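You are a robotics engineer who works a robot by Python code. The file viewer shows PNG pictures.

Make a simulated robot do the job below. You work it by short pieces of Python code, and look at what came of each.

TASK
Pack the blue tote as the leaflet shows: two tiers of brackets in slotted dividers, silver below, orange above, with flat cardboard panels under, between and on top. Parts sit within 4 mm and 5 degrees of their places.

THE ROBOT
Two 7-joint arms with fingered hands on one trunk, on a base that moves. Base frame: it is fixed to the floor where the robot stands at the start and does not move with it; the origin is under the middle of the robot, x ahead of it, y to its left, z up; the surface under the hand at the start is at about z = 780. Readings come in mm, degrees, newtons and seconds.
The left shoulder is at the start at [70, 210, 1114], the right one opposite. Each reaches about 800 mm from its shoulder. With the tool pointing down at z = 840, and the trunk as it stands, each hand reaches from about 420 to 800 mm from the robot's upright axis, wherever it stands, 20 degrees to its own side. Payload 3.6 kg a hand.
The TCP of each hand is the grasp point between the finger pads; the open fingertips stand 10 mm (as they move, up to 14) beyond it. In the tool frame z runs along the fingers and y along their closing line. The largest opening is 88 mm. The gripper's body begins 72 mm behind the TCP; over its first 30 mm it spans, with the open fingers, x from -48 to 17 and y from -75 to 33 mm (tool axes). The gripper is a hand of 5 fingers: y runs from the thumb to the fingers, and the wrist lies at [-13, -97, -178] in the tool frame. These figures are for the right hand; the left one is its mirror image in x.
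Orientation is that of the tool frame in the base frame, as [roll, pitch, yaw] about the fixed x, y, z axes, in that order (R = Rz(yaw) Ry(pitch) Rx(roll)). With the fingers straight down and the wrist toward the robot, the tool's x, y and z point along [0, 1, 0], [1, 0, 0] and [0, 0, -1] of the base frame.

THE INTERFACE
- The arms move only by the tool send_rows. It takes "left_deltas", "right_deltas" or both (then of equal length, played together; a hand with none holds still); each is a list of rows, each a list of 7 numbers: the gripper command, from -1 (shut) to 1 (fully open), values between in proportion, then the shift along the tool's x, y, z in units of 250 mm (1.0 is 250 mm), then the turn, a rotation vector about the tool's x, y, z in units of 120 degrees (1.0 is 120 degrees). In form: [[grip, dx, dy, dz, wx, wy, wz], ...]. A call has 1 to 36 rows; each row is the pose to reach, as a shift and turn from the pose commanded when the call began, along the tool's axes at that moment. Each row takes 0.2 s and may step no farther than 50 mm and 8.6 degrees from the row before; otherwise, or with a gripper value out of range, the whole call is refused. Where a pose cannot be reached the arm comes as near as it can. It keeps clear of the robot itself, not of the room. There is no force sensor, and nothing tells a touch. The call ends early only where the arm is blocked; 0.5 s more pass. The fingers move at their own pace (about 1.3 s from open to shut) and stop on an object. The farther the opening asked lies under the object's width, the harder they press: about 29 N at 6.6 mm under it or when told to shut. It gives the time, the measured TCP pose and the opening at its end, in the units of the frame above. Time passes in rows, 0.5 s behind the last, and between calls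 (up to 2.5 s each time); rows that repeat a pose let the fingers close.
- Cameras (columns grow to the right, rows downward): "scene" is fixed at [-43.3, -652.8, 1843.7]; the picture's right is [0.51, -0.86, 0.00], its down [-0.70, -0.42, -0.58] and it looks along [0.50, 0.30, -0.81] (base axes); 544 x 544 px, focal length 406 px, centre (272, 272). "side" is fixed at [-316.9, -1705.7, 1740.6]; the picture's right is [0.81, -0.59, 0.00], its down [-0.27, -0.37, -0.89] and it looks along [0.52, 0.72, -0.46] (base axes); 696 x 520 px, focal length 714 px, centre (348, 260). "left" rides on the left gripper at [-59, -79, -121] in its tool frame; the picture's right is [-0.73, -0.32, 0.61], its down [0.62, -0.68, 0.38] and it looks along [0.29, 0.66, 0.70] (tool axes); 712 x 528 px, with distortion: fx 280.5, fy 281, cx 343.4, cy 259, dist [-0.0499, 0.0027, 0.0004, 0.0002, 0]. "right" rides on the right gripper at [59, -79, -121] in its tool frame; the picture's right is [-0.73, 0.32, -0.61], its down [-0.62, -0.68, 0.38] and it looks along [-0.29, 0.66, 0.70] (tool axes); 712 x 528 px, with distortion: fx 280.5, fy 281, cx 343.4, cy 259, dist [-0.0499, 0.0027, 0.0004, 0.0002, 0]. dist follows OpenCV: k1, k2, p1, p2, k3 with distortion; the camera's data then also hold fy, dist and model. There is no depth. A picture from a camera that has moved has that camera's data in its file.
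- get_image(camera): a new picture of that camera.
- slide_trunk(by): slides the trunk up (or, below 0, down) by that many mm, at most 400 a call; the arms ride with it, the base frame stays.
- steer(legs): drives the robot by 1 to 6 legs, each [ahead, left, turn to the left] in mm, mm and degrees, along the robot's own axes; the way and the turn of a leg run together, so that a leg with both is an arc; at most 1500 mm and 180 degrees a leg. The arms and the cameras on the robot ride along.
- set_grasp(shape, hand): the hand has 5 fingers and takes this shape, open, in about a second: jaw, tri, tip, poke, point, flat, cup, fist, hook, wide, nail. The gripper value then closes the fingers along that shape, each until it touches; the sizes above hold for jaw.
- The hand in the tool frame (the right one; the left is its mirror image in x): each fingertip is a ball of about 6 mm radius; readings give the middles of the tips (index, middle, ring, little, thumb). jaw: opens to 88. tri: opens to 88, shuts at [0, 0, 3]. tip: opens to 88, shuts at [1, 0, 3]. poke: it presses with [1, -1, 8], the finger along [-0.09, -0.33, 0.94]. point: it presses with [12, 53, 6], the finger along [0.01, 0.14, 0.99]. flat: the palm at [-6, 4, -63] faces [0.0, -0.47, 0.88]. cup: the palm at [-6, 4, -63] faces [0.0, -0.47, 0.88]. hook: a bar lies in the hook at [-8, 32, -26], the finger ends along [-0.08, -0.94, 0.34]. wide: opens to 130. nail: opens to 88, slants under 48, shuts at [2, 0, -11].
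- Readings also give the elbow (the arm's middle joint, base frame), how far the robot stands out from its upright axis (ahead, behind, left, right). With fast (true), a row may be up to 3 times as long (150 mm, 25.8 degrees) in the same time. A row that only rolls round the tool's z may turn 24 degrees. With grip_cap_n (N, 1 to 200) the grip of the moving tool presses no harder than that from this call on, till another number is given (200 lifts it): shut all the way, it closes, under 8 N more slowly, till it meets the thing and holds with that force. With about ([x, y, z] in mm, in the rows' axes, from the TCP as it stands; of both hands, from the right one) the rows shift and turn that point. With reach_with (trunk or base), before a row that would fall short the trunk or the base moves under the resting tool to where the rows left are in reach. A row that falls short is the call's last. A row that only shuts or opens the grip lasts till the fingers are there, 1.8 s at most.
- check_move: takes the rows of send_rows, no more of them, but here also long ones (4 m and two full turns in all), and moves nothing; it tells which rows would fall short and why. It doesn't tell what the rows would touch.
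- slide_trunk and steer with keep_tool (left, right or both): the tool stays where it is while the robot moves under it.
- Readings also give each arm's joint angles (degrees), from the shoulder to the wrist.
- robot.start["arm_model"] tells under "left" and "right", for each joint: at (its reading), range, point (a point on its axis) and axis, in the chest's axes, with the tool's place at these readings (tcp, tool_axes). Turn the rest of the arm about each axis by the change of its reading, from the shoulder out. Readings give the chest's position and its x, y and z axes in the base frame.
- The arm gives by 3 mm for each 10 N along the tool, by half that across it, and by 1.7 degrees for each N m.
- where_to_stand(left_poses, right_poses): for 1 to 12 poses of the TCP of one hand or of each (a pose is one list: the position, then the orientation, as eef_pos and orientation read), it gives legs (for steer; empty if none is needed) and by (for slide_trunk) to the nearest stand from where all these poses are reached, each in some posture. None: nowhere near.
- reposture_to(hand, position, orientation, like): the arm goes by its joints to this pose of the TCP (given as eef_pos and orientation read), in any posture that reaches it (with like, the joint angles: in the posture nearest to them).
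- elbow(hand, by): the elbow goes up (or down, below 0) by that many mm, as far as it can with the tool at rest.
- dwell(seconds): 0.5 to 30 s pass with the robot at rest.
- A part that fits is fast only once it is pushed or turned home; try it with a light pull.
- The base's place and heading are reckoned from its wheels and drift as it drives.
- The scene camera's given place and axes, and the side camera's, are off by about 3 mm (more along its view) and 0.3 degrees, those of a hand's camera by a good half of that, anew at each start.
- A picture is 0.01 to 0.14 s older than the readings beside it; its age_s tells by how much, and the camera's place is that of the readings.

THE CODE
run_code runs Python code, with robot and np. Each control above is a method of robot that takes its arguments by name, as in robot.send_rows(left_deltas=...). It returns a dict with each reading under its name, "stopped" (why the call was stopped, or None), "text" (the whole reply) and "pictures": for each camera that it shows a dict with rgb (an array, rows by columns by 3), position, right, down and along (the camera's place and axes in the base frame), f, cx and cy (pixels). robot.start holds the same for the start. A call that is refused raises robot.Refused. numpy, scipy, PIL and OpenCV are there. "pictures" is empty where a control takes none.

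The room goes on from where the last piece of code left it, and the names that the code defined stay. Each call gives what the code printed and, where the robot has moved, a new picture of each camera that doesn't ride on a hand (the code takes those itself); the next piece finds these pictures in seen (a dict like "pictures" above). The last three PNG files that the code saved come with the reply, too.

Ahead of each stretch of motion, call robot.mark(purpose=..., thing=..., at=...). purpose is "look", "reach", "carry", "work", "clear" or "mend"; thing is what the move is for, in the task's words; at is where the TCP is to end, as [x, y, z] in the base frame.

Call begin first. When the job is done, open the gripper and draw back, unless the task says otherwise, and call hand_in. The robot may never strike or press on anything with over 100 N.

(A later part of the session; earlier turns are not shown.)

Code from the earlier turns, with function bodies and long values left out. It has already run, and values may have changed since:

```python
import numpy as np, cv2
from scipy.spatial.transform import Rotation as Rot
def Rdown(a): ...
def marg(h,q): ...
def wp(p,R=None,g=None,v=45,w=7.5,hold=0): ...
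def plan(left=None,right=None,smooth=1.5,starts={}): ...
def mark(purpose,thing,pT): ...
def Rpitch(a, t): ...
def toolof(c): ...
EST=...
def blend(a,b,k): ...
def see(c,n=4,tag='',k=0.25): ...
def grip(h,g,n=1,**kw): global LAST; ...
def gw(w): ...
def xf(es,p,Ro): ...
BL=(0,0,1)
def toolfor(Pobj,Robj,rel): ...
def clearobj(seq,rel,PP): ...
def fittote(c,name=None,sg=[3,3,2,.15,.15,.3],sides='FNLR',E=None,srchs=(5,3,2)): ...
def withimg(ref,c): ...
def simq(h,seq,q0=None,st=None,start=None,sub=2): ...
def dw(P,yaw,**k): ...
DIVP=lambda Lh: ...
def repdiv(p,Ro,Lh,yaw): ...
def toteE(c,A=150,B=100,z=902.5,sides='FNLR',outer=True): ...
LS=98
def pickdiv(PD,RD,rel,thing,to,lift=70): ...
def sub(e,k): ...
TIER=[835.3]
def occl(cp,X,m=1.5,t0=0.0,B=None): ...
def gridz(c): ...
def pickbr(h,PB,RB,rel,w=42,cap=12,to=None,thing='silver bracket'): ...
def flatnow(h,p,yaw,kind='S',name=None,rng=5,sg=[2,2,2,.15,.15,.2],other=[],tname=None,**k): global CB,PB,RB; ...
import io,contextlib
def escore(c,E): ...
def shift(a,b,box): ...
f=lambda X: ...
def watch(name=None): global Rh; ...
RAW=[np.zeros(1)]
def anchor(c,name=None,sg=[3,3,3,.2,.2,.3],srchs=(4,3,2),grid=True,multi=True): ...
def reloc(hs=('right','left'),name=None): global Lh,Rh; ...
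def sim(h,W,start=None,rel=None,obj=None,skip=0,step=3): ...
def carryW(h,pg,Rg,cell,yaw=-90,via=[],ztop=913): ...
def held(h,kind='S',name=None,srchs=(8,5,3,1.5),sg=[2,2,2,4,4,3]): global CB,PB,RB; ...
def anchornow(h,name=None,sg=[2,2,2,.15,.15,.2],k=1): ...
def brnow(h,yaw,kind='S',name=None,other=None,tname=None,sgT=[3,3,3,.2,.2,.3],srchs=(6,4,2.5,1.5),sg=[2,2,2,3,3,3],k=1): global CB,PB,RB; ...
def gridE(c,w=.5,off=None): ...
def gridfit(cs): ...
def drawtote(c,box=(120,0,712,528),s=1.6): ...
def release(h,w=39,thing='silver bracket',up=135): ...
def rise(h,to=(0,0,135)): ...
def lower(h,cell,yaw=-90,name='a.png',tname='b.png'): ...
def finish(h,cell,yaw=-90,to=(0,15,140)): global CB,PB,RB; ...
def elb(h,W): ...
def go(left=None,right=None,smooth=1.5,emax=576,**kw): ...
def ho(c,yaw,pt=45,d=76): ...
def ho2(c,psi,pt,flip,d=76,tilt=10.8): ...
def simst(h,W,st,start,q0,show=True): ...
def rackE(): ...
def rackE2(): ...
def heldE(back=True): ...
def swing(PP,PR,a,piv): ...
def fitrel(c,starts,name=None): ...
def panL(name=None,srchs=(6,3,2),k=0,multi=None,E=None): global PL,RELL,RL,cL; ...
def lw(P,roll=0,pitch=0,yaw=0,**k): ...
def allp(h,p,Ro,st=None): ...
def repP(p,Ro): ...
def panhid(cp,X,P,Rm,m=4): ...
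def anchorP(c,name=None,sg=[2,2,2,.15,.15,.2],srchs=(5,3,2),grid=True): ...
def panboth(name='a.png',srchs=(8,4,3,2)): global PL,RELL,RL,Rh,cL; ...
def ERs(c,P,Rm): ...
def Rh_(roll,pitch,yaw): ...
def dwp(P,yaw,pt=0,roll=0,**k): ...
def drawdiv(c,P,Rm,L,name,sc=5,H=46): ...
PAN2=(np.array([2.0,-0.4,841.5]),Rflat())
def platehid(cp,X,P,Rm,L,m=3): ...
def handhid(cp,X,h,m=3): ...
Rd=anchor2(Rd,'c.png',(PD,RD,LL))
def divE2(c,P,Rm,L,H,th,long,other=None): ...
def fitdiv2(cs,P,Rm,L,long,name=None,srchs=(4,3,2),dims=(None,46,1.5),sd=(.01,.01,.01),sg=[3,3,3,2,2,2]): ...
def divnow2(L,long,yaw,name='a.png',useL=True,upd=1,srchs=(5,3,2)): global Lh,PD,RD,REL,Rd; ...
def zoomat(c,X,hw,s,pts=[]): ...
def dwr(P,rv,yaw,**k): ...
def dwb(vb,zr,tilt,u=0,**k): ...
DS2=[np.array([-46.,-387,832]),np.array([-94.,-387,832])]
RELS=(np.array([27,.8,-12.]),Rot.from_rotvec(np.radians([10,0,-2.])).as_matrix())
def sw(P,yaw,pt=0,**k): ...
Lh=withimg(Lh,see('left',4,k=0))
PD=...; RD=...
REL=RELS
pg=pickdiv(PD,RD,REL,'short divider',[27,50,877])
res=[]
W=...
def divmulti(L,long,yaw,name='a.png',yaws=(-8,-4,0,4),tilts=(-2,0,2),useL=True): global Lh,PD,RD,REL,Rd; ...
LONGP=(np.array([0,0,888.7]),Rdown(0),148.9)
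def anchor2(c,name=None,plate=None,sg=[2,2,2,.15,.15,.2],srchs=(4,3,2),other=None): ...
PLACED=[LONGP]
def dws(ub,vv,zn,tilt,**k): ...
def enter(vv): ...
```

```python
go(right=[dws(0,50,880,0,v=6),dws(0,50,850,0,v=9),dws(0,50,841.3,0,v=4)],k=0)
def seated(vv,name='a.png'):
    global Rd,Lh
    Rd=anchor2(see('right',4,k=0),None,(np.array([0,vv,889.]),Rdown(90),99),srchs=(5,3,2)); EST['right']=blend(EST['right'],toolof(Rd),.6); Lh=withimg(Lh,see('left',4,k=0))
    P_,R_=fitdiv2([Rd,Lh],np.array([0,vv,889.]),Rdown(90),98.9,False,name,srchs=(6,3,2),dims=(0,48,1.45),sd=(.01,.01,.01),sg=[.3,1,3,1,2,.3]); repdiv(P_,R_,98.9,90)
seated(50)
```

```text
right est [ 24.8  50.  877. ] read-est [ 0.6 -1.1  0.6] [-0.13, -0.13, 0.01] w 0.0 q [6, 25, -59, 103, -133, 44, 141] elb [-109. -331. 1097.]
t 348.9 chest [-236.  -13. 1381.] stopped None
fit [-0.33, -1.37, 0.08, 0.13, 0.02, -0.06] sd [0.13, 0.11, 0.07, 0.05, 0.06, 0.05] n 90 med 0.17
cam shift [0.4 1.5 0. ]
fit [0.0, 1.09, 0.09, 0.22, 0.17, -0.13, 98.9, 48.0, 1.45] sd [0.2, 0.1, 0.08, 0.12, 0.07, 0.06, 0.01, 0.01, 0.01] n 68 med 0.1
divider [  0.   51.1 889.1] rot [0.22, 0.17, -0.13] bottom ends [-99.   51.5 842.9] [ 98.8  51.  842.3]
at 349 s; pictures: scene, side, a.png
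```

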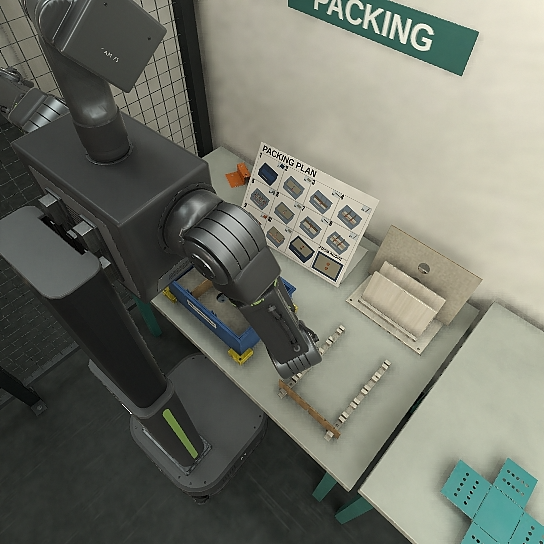

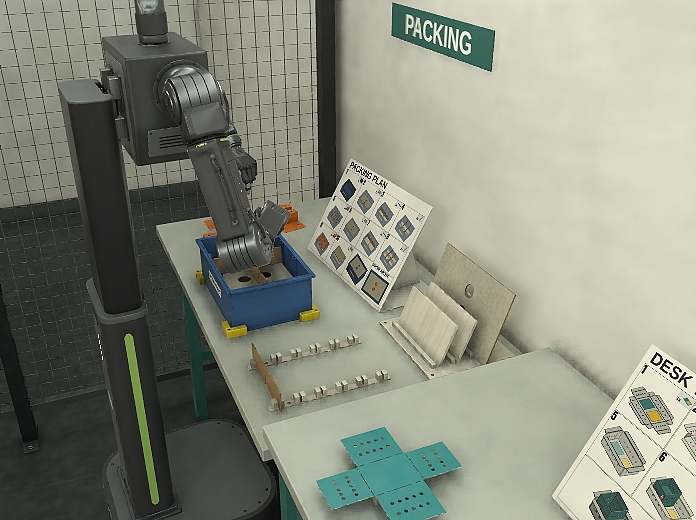

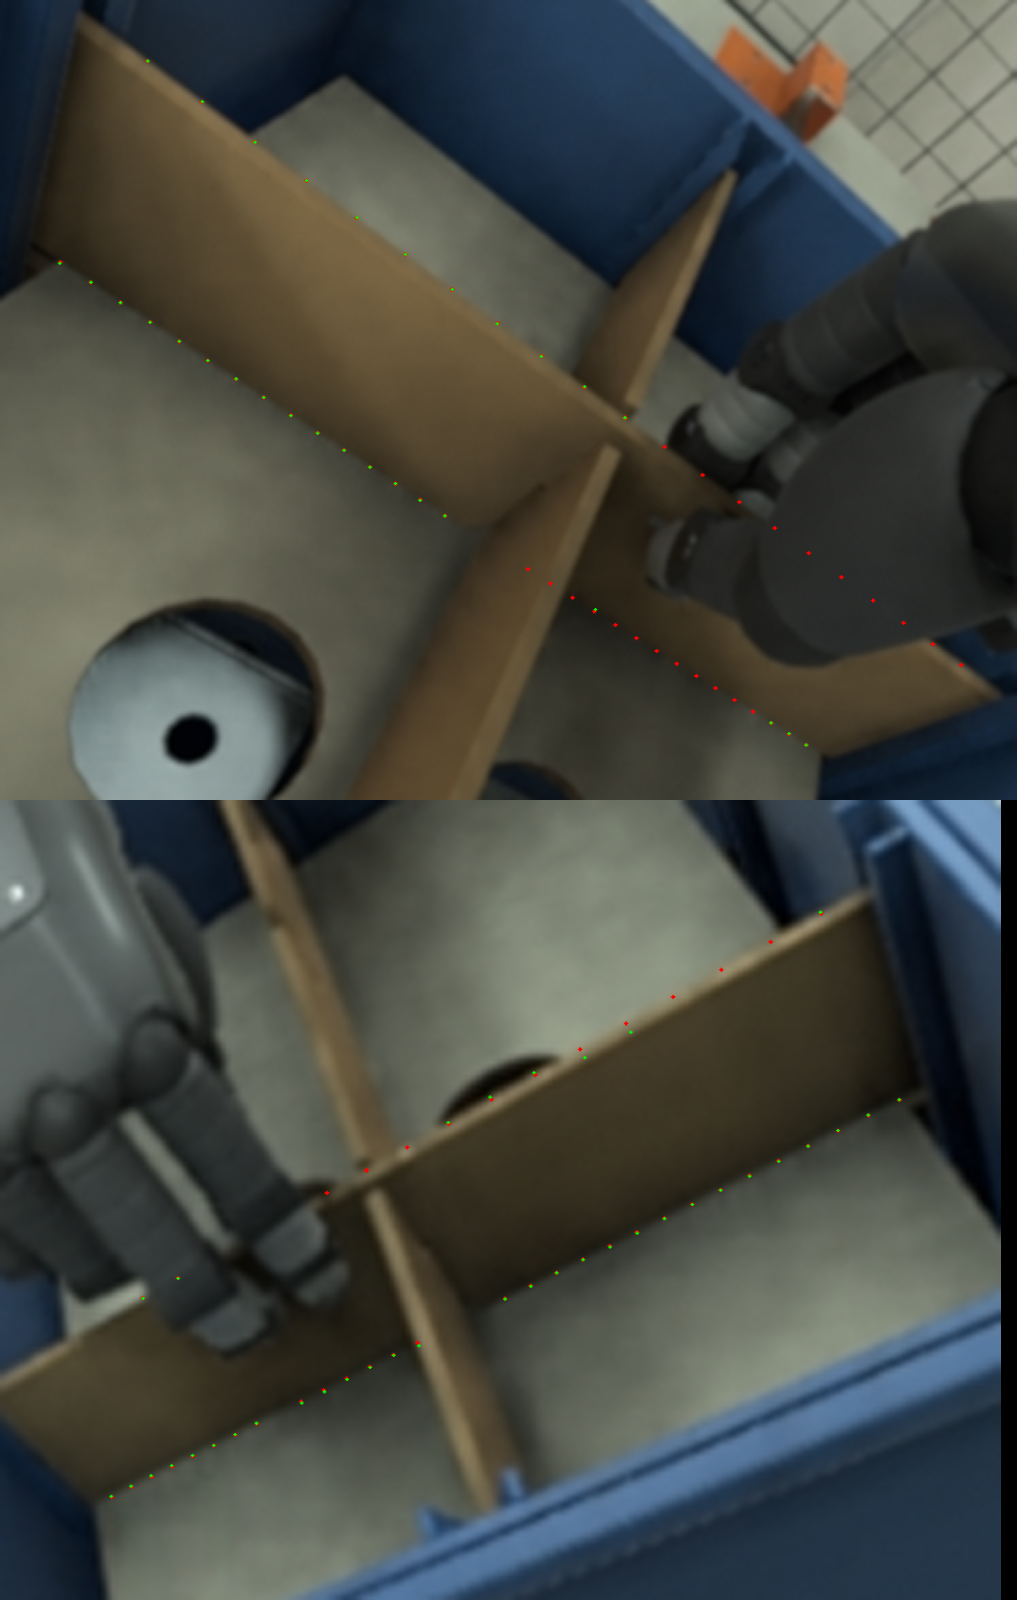

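```python
PLACED.append((np.array([0,50.7,889.]),Rdown(90),99))
DS2[1]=np.array([-95.4,-385,832]); pg,Rg_=toolfor(DS2[1],Rdown(0),RELS)
mark('clear','short divider',[25,50,930])
grip('right',gw(24))
t,Rt=EST['right']
res=[]
for via,yaw,pt in [([40,-340,960],75,20),([10,-350,950],70,20),([-10,-350,945],65,20),([0,-300,950],70,20)]:
    W=[wp(t+[0,0,28],Rt,v=15),wp(t+[0,-15,60],Rt,g=gw(30)),wp([20,-170,955],Rpitch(88,12)),wp(via,Rpitch(yaw,pt)),wp(pg+[0,0,55],Rg_)]
    sim('right',W); Q=np.array([a[0] for a in simq('right',plan(right=W)['right'])]); print(np.abs(np.diff(Q,axis=0)).max())
```

```text
right est [ 25.   50.8 876.8] read-est [ 0.5 -1.8  1.1] [-0.05, -0.12, -0.03] w 26.0 q [6, 25, -59, 103, -133, 44, 141] elb [-109. -331. 1097.]
t 350.5 chest [-236.  -13. 1381.] stopped None
[[7.1, 18.3, 2.8], [-7.5, 17.7, 2.7], [-21.8, -5.7, -47.1], [-30.0, -6.6, -53.2], [-0.3, -19.2, 1.7]]
23 rows; min margin 10 j 1 err 0.2 elbow v -324 -524 end q [-56, 76, -39, 106, 102, 54, -30]
  hand {'tote': (31, 0, 8), 'div': (36, 22, 4)}
   every row is in reach
23.639498004858787
23 rows; min margin 5 j 1 err 0.3 elbow v -324 -524 end q [-61, 74, -33, 106, 101, 51, -31]
  hand {'tote': (31, 0, 8), 'div': (36, 22, 4)}
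   every row is in reach
27.95147082291863
22 rows; min margin 3 j 1 err 0.2 elbow v -324 -524 end q [-63, 73, -29, 106, 100, 50, -31]
  hand {'tote': (31, 0, 8), 'div': (36, 21, 4)}
   every row is in reach
33.49742973889223
22 rows; min margin 0 j 1 err 0.3 elbow v -324 -524 end q [-66, 71, -25, 106, 99, 48, -32]
  hand {'tote': (31, 0, 8), 'div': (36, 21, 4)}
   every row is in reach
33.859480643860046
at 351 s; pictures: scene, side
```

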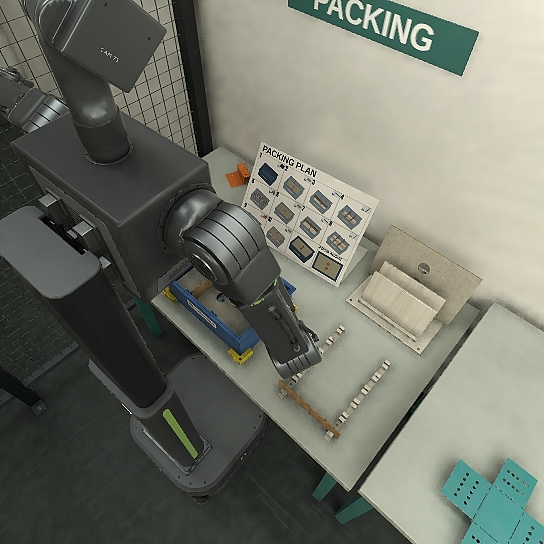

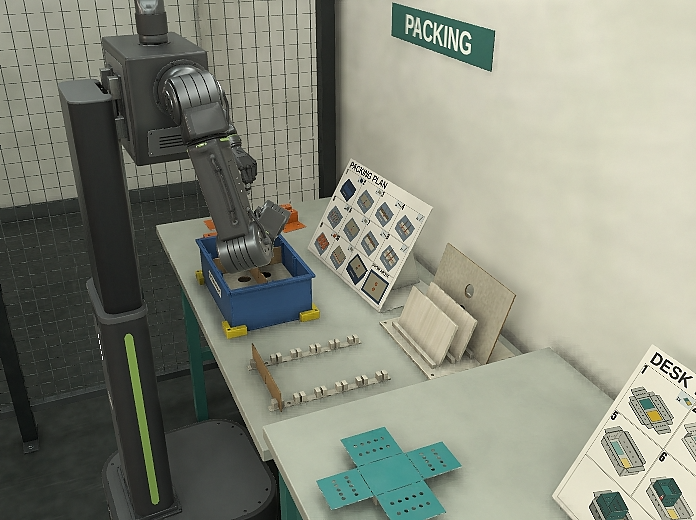

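```python
mark('reach','short divider',pg)
W=[wp(t+[0,0,28],Rt,v=15),wp(t+[0,-15,60],Rt,g=gw(30)),wp([20,-170,955],Rpitch(88,12)),wp([35,-342,958],Rpitch(74,20)),wp(pg+[0,0,55],Rg_)]
go(right=W)
c=see('right',4,k=.4); PD,RD=fitdiv2([c],DS2[1],Rdown(0),98.9,False,'a.png',srchs=(8,4,2),dims=(0,47.8,1.45),sd=(.1,.01,.01),sg=[3,3,1.5,.5,.7,1.5]); print(PD)
```

```text
right est [ -95. -412.  875.] read-est [-0.8 -4.1 -2.4] [0.22, -0.21, -0.02] w 31.1 q [-48, 77, -49, 105, 103, 57, -29] elb [-198. -522. 1306.]
t 356.4 chest [-238.  -15. 1381.] stopped None
fit [0.19, 2.51, 0.51, -0.03, 0.2, -0.63, 98.89, 47.8, 1.45] sd [0.13, 0.26, 0.19, 0.19, 0.11, 0.12, 0.07, 0.01, 0.01] n 70 med 0.08
[ -95.2 -382.5  832.5]
at 356 s; pictures: scene, side, a.png
```

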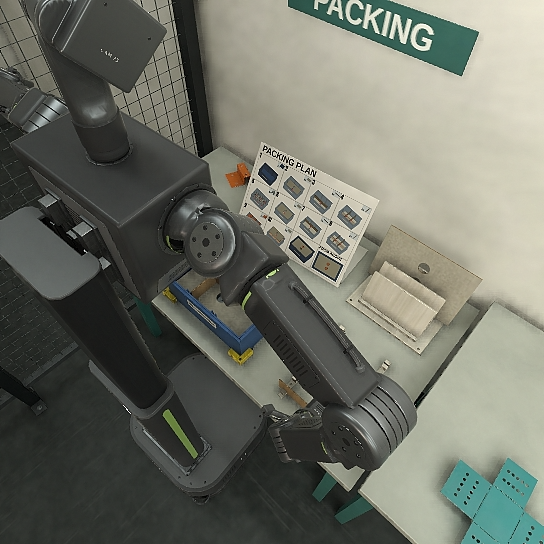

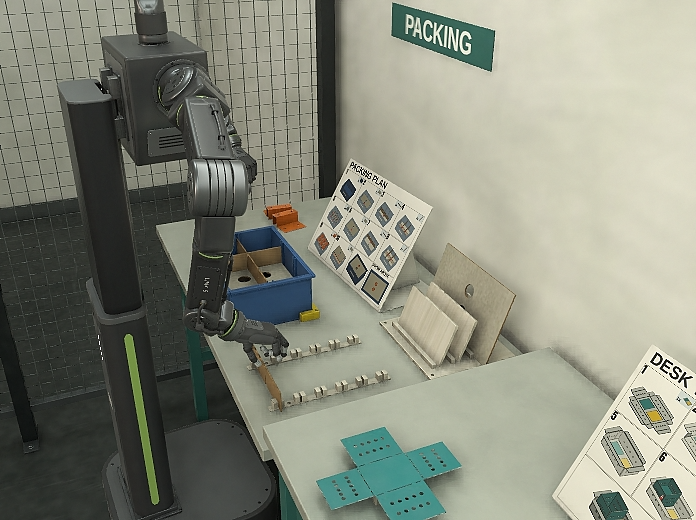

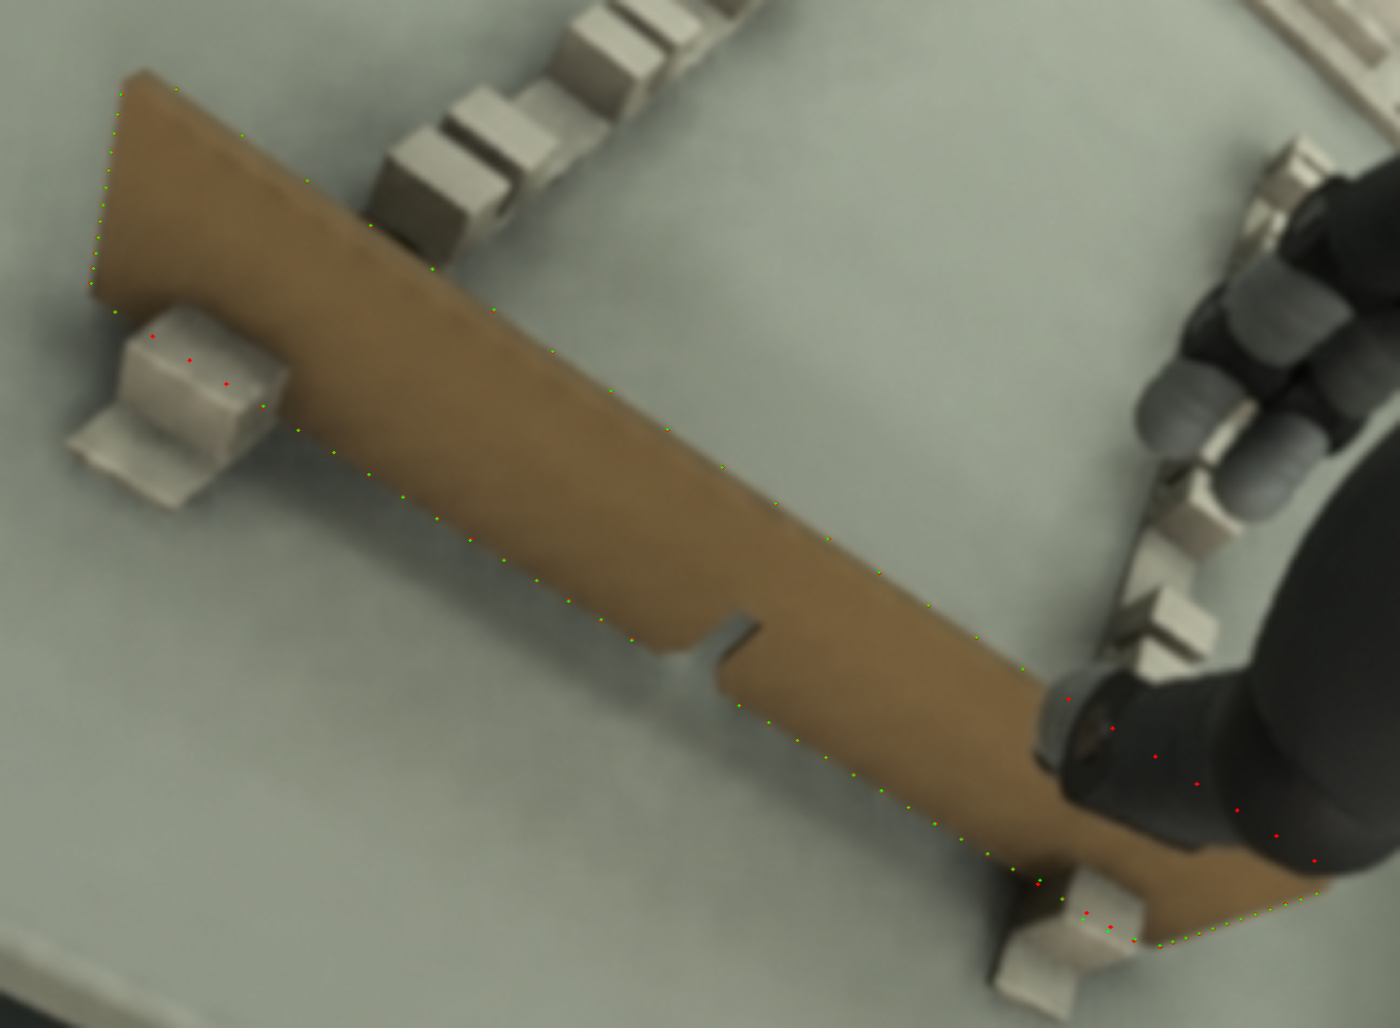

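```python
REL=RELS
pg=pickdiv(PD,RD,REL,'short divider',[26,-50,877])
W=[wp(pg+[0,0,30],v=15),wp(pg+[6,3,75],Rpitch(4,10)),wp([38,-340,960],Rpitch(75,20)),dw([10,-190,975],88,v=45),dw([1,-52,958],90,v=32)]
sim('right',W,rel=REL,obj=DIVP(LS),skip=3)
go(right=W)
divmulti(98.9,False,90)
```

```text
right est [ -95.2 -409.5  820.5] read-est [ 1.7 -2.2  0.6] [-0.14, -0.09, -0.39] w 23.9 q [-41, 66, -49, 94, 99, 50, -28] elb [-225. -499. 1262.]
t 358.1 chest [-238.  -15. 1381.] stopped None
right est [ -95.2 -409.5  820.5] read-est [ 1.5 -2.2  0.6] [-0.14, -0.09, -0.39] w 0.0 q [-41, 66, -49, 94, 99, 50, -28] elb [-225. -499. 1262.]
t 359.7 chest [-238.  -15. 1381.] stopped None
[[7.1, 2.8, 2.8], [-7.6, 4.4, 3.2], [-21.1, -6.0, -48.8], [-29.8, -7.1, -53.9], [-0.1, -6.4, 2.0]]
22 rows; min margin 18 j 1 err 0.3 elbow v -427 -526 end q [7, 48, -57, 122, -122, 43, 142]
  hand {'table': (32, 0, 0), 'tote': (40, 18, 0), 'div': (-7, 0, 3)}
  load {'tote': (8, 18), 'div': (25, 0)}
   every row is in reach
right est [ 28.  -51.6 946. ] read-est [ 0.4 -3.6  0.1] [0.3, 0.01, -0.22] w 0.0 q [4, 47, -52, 122, -122, 45, 140] elb [-117. -426. 1153.]
t 365.2 chest [-237.  -12. 1380.] stopped None
fit [-0.07, -2.49, -0.2, -0.01, 0.0, -0.0] sd [0.08, 0.05, 0.06, 0.03, 0.06, 0.03] n 106 med 0.09
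cam shift [0.1 2.5 0.2]
[112, 111, 111, 111, 111, 111, 111, 75, 65, 63, 62, 56]
fit [-0.03, -0.09, 0.06, 0.14, -0.0, -0.0, 99.01, 47.68, 1.46] sd [0.08, 0.09, 0.08, 0.13, 0.05, 0.04, 0.06, 0.09, 0.01] n 138 med 0.16
in tool [ 27.7  -0.9 -12. ] [10.04, -1.49, -3.49]
divider [  0.6 -52.6 957.3] rot [0.09, -1.6, 1.26] bottom ends [-97.  -54.7 908.1] [100.7 -50.3 913.6]
at 365 s; pictures: scene, side, c.png, a.png
```

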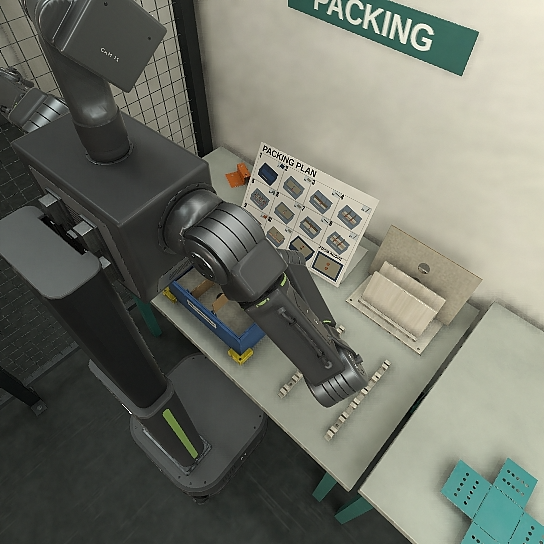

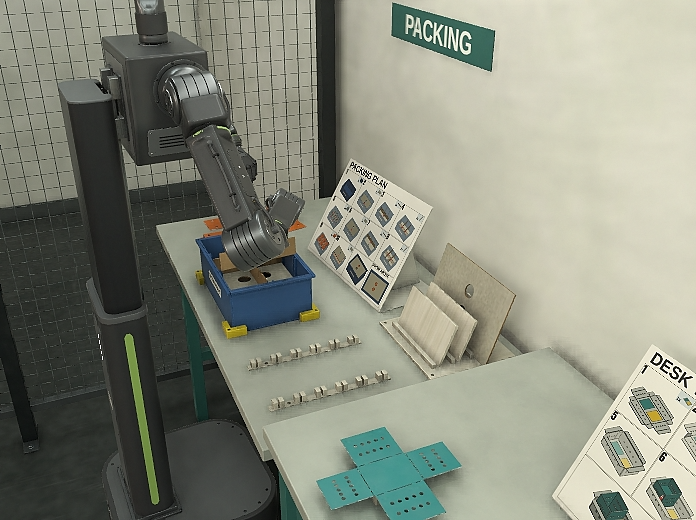

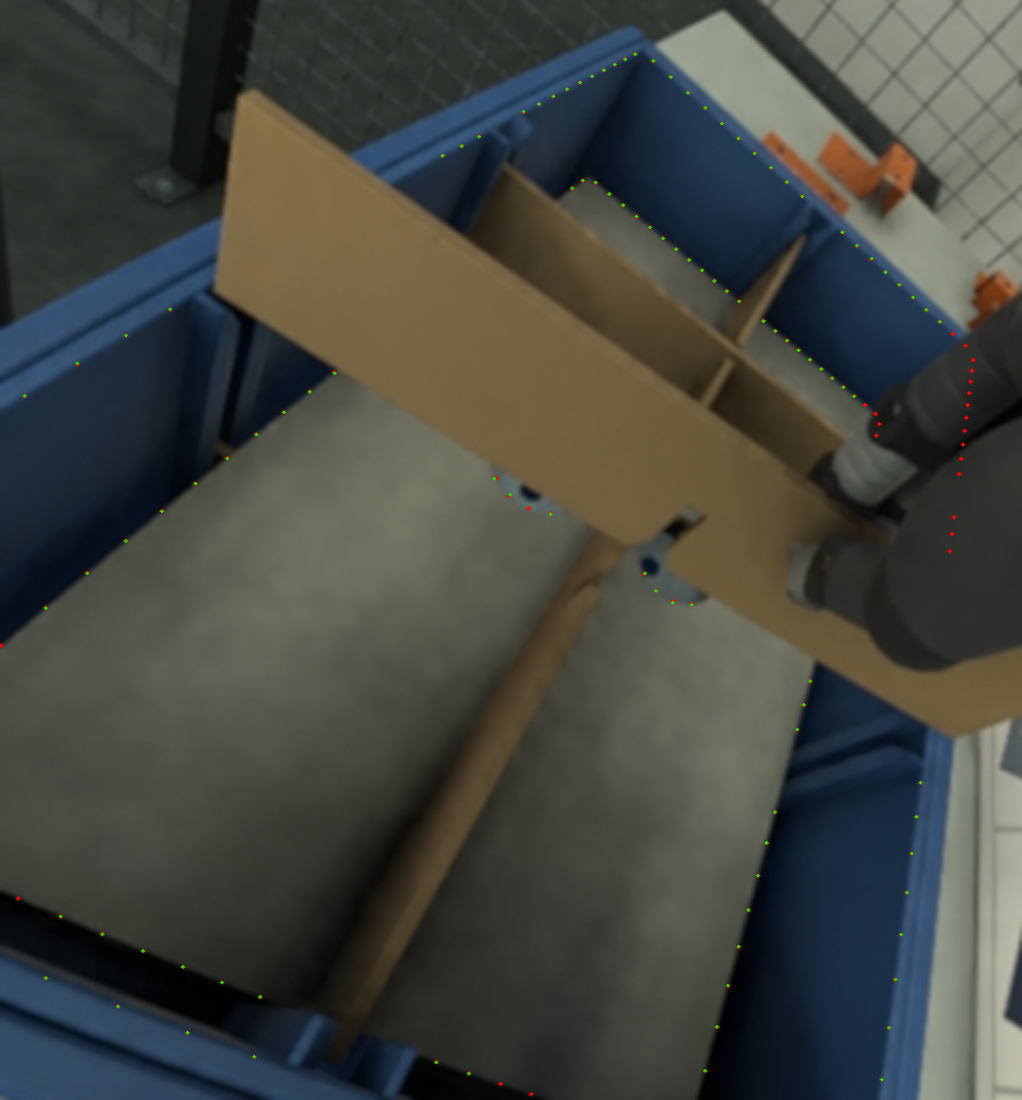

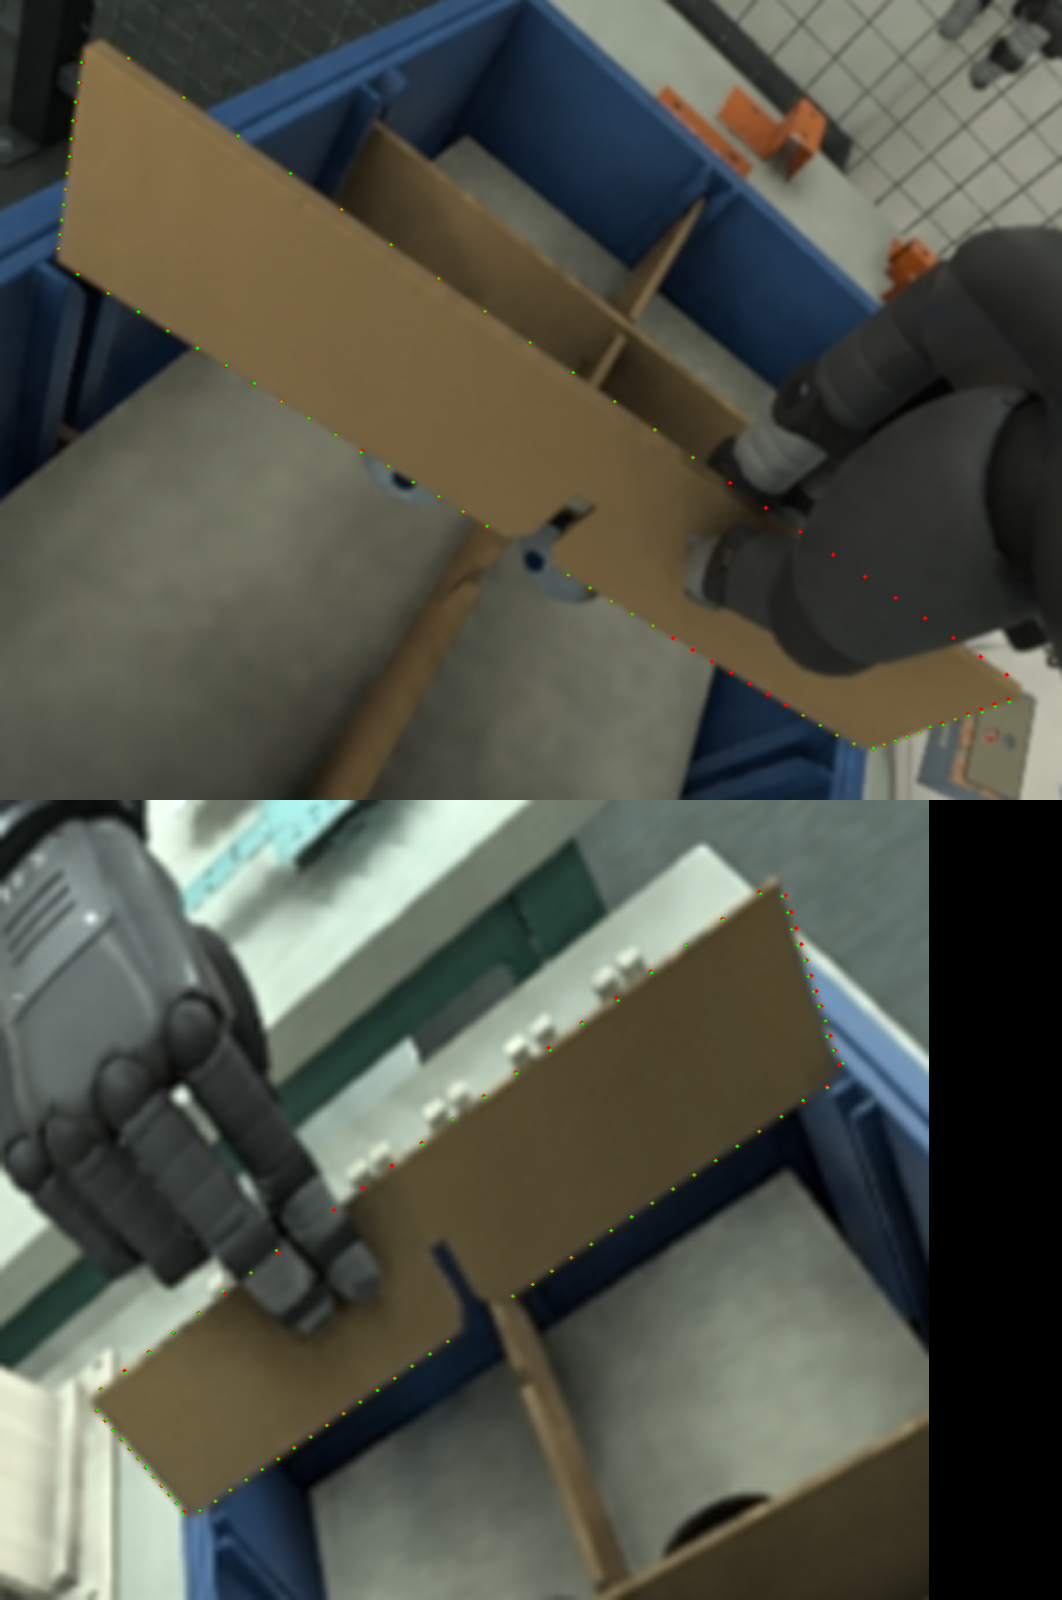

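```python
enter(-50)
divmulti(98.9,False,90,yaws=(0,),tilts=(-4,-2,0,2,4))
zs=[(PD+RD@[s*98.9,0,48])[2] for s in(1,-1)]
if max(zs)<896 and abs(zs[0]-zs[1])<4:
    go(right=[dws(0,-50,880,0,v=6),dws(0,-50,850,0,v=9),dws(0,-50,841.3,0,v=4)],k=0)
    seated(-50,'b.png')
```

```text
right est [ 27.2 -48.6 926.7] read-est [ 1.  -4.7  0.4] [-0.2, 0.03, -0.06] w 0.0 q [3, 45, -53, 119, -122, 44, 140] elb [-116. -420. 1150.]
t 367.5 chest [-236.  -14. 1380.] stopped None
fit [-0.41, -0.33, -0.43, 0.1, 0.0, -0.02] sd [0.09, 0.05, 0.06, 0.03, 0.06, 0.04] n 95 med 0.1
cam shift [0.4 0.5 0.7]
[93, 91, 90, 86, 84]
fit [0.0, -0.06, 0.07, 0.14, -0.01, -0.01, 98.91, 47.84, 1.46] sd [0.1, 0.1, 0.09, 0.14, 0.07, 0.05, 0.07, 0.1, 0.01] n 128 med 0.22
in tool [ 27.2  -1.3 -13.7] [9.79, 1.0, -3.42]
divider [  0.8 -51.5 941.5] rot [0.18, 2.45, 0.16] bottom ends [-100.   -51.6  899.2] [ 97.6 -51.1 890.8]
at 368 s; pictures: scene, side, c.png, a.png
```

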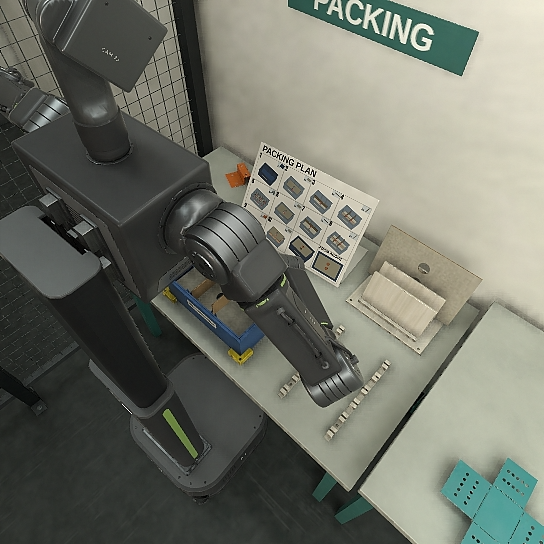

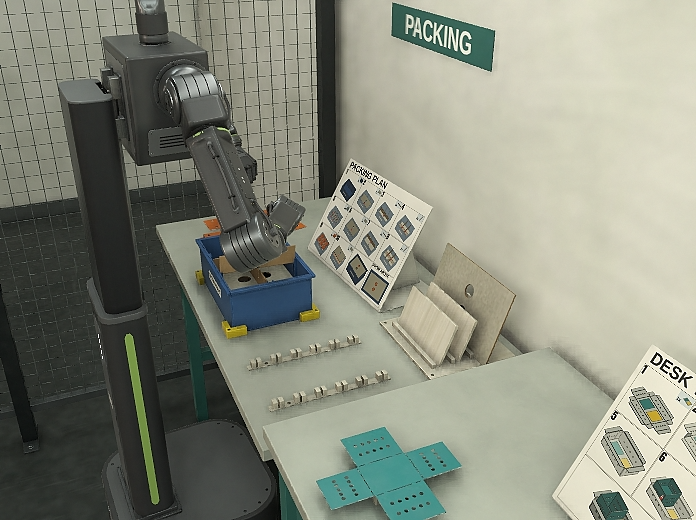

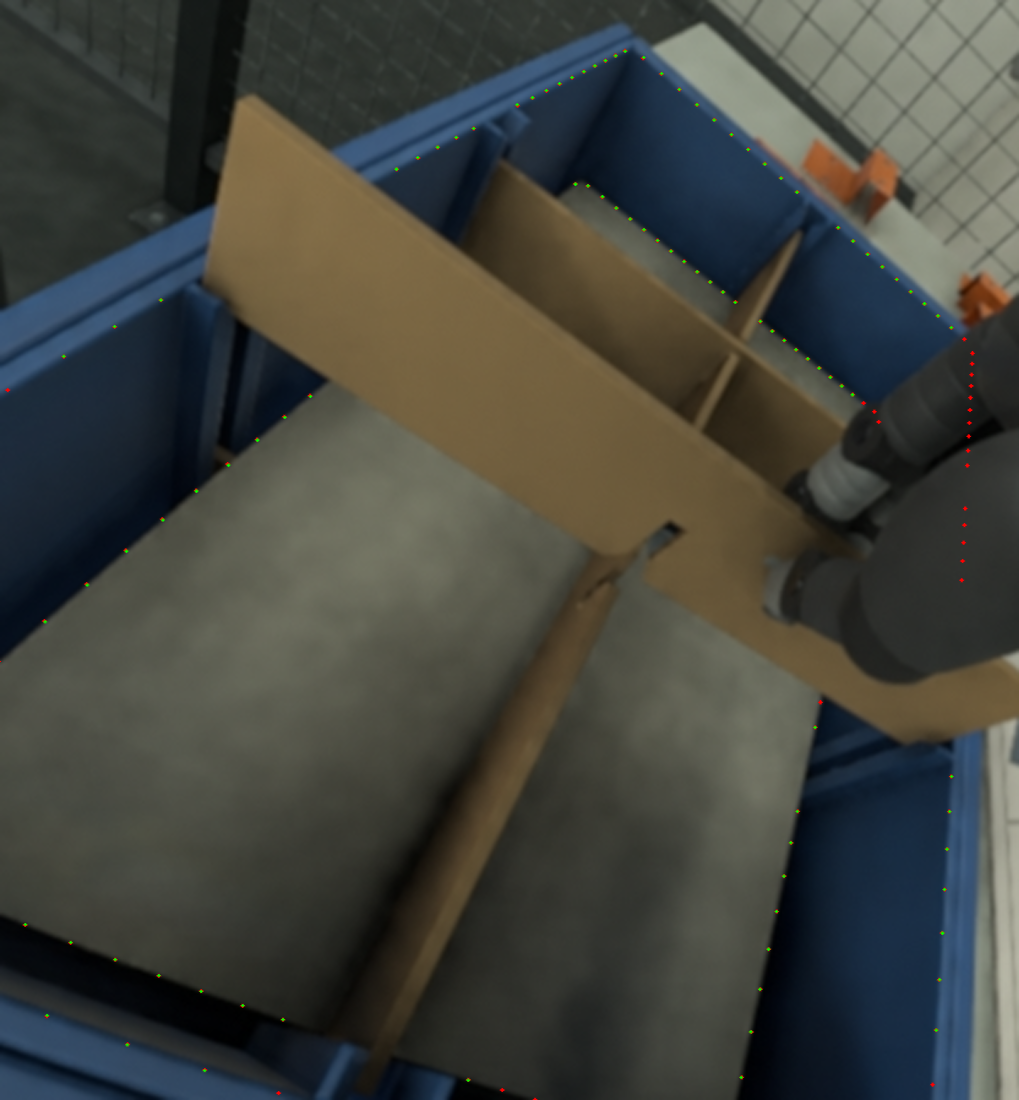

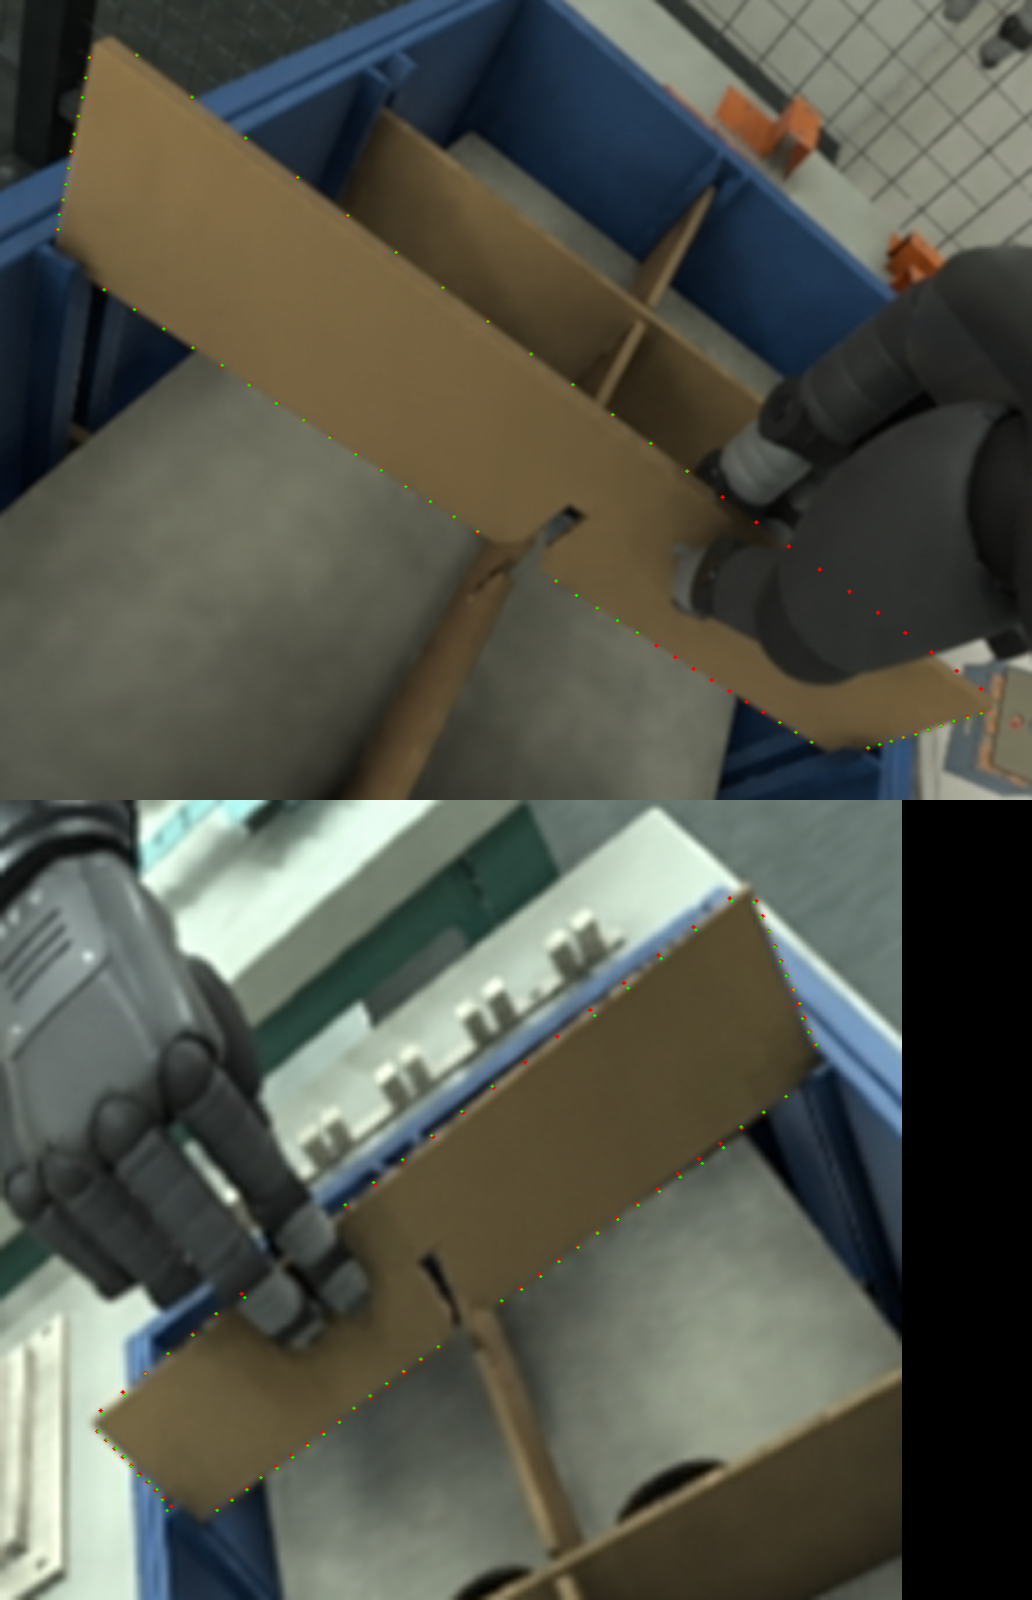

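```python
t,Rt=EST['right']; print(t)
mark('mend','short divider',t+[.8,1.6,-3])
go(right=[wp(t+[.9,1.7,2.5],Rt,v=2),wp(t+[.6,1.6,-2],Rt,v=2.5)],k=0,smooth=.5)
REL=(np.array([27.7,-1.,-12]),Rot.from_rotvec(np.radians([10,-1.4,-3.45])).as_matrix())
divmulti(98.9,False,90,yaws=(0,),tilts=(-2,0,2,4))
```

```text
[ 27.8 -49.5 927.3]
right est [ 28.4 -47.9 925.3] read-est [-0.2 -3.1  0.1] [-0.14, 0.06, -0.17] w 0.0 q [3, 44, -53, 118, -122, 44, 139] elb [-117. -418. 1148.]
t 368.8 chest [-236.  -13. 1380.] stopped None
fit [0.86, -1.38, 0.24, 0.1, -0.02, -0.07] sd [0.09, 0.05, 0.06, 0.03, 0.06, 0.04] n 91 med 0.11
cam shift [-0.7  1.6  0. ]
[103, 102, 101, 100]
fit [0.01, -0.05, 0.11, 0.15, -0.04, -0.01, 98.96, 48.0, 1.46] sd [0.09, 0.08, 0.08, 0.12, 0.06, 0.04, 0.07, 0.09, 0.01] n 125 med 0.18
in tool [ 27.6  -1.5 -12.9] [9.76, -0.75, -3.68]
divider [  0.2 -49.3 938. ] rot [0.07, 0.74, 0.26] bottom ends [-99.3 -49.7 892.8] [ 98.5 -48.8 890.2]
at 369 s; pictures: scene, side, c.png, a.png
```

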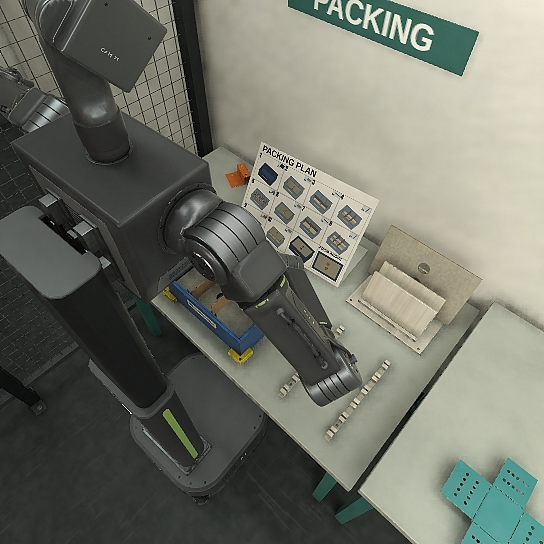

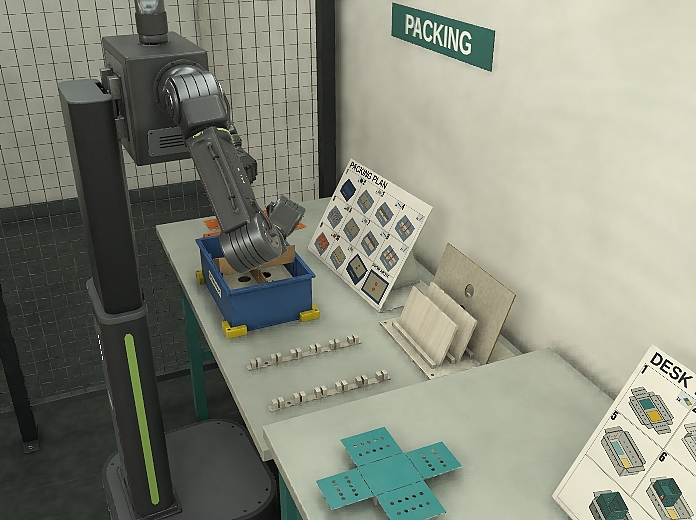

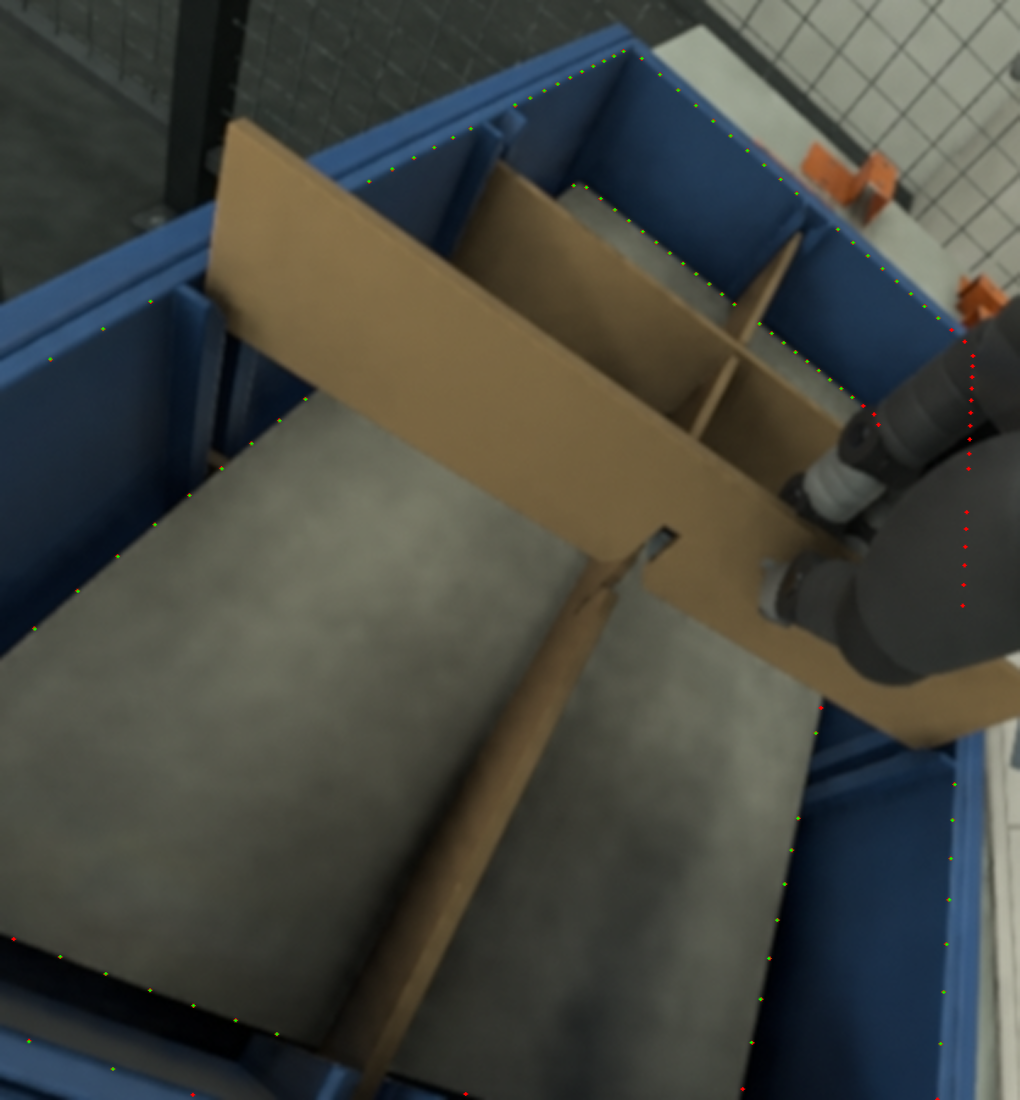

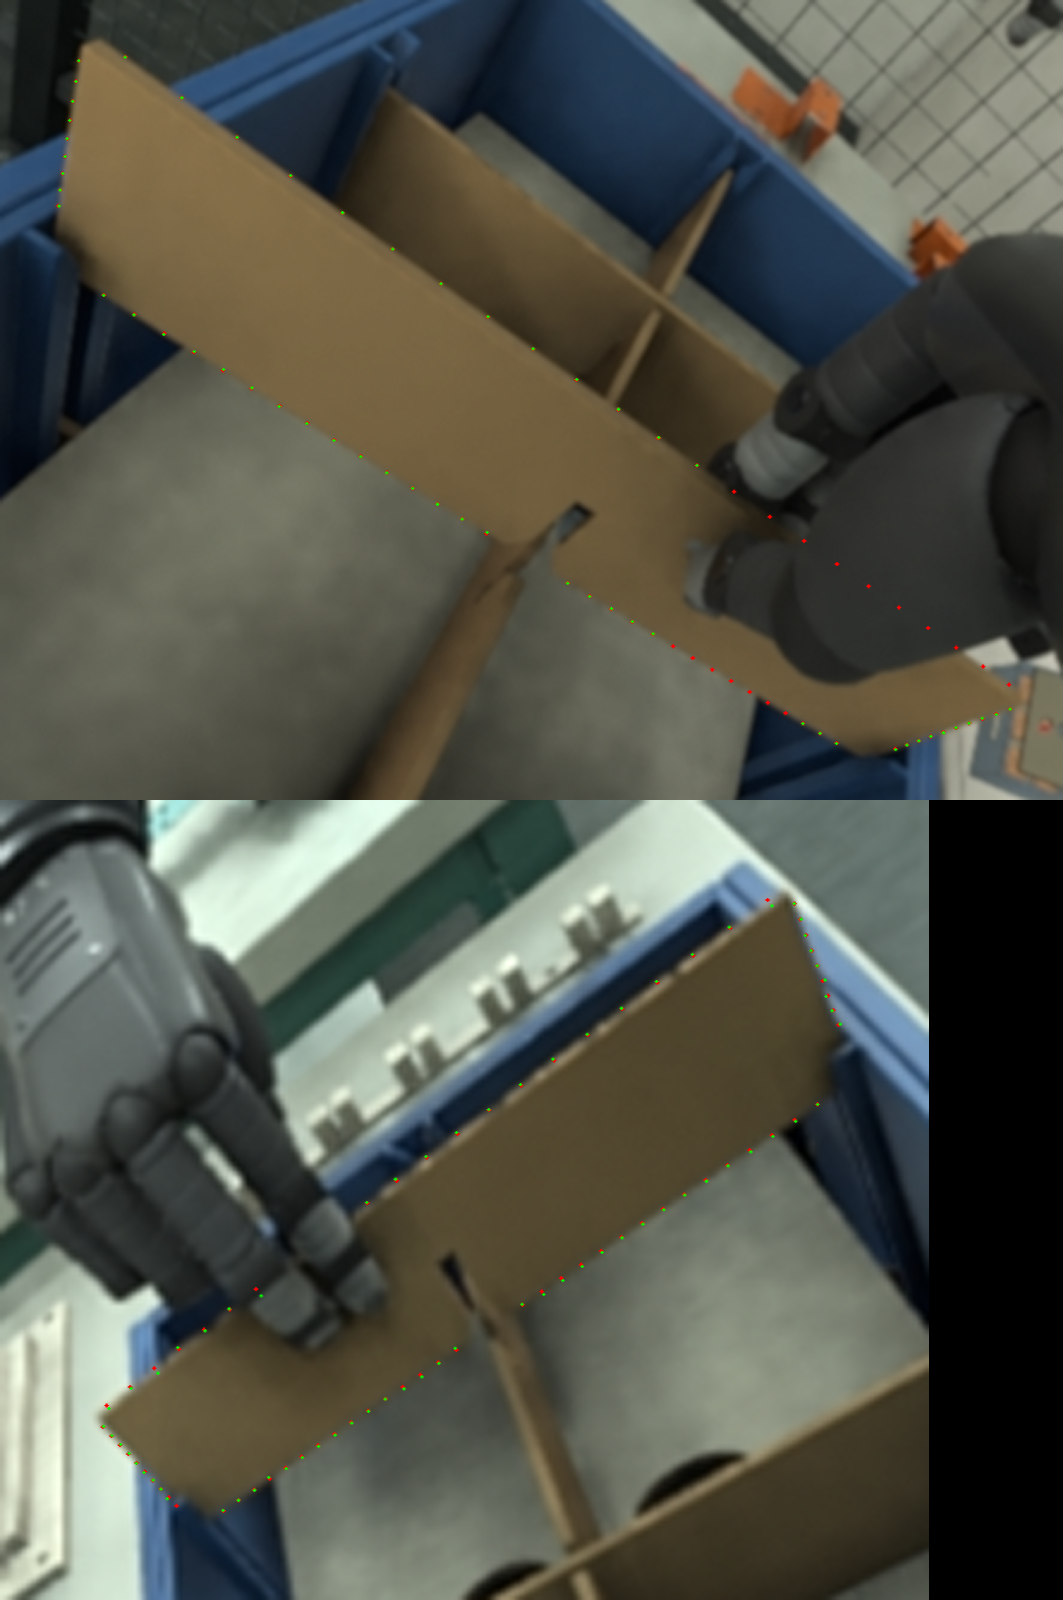

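```python
mark('carry','short divider',[28,-48,877])
go(right=[dws(0.1,-49.8,880,0,v=6),dws(0.1,-49.8,850,0,v=9),dws(0.1,-49.8,841.3,0,v=4)],k=0)
seated(-50,'b.png')
```

```text
right est [ 27.6 -47.8 876.4] read-est [-0.8 -2.5  0.5] [0.26, -0.18, 0.19] w 0.0 q [3, 42, -56, 108, -119, 37, 131] elb [-120. -404. 1139.]
t 371.0 chest [-236.  -13. 1380.] stopped None
fit [-0.32, 0.75, -0.52, -0.21, 0.03, -0.16] sd [0.12, 0.06, 0.05, 0.03, 0.07, 0.04] n 80 med 0.19
cam shift [ 0.7 -1.1 -0. ]
fit [0.0, 0.09, 0.51, 0.06, 0.25, -0.11, 98.9, 48.0, 1.45] sd [0.2, 0.11, 0.08, 0.12, 0.08, 0.06, 0.01, 0.01, 0.01] n 78 med 0.1
divider [  0.  -49.9 889.5] rot [0.06, 0.25, -0.11] bottom ends [-99.1 -49.7 843.4] [ 98.7 -50.  842.6]
at 371 s; pictures: scene, side, b.png
```

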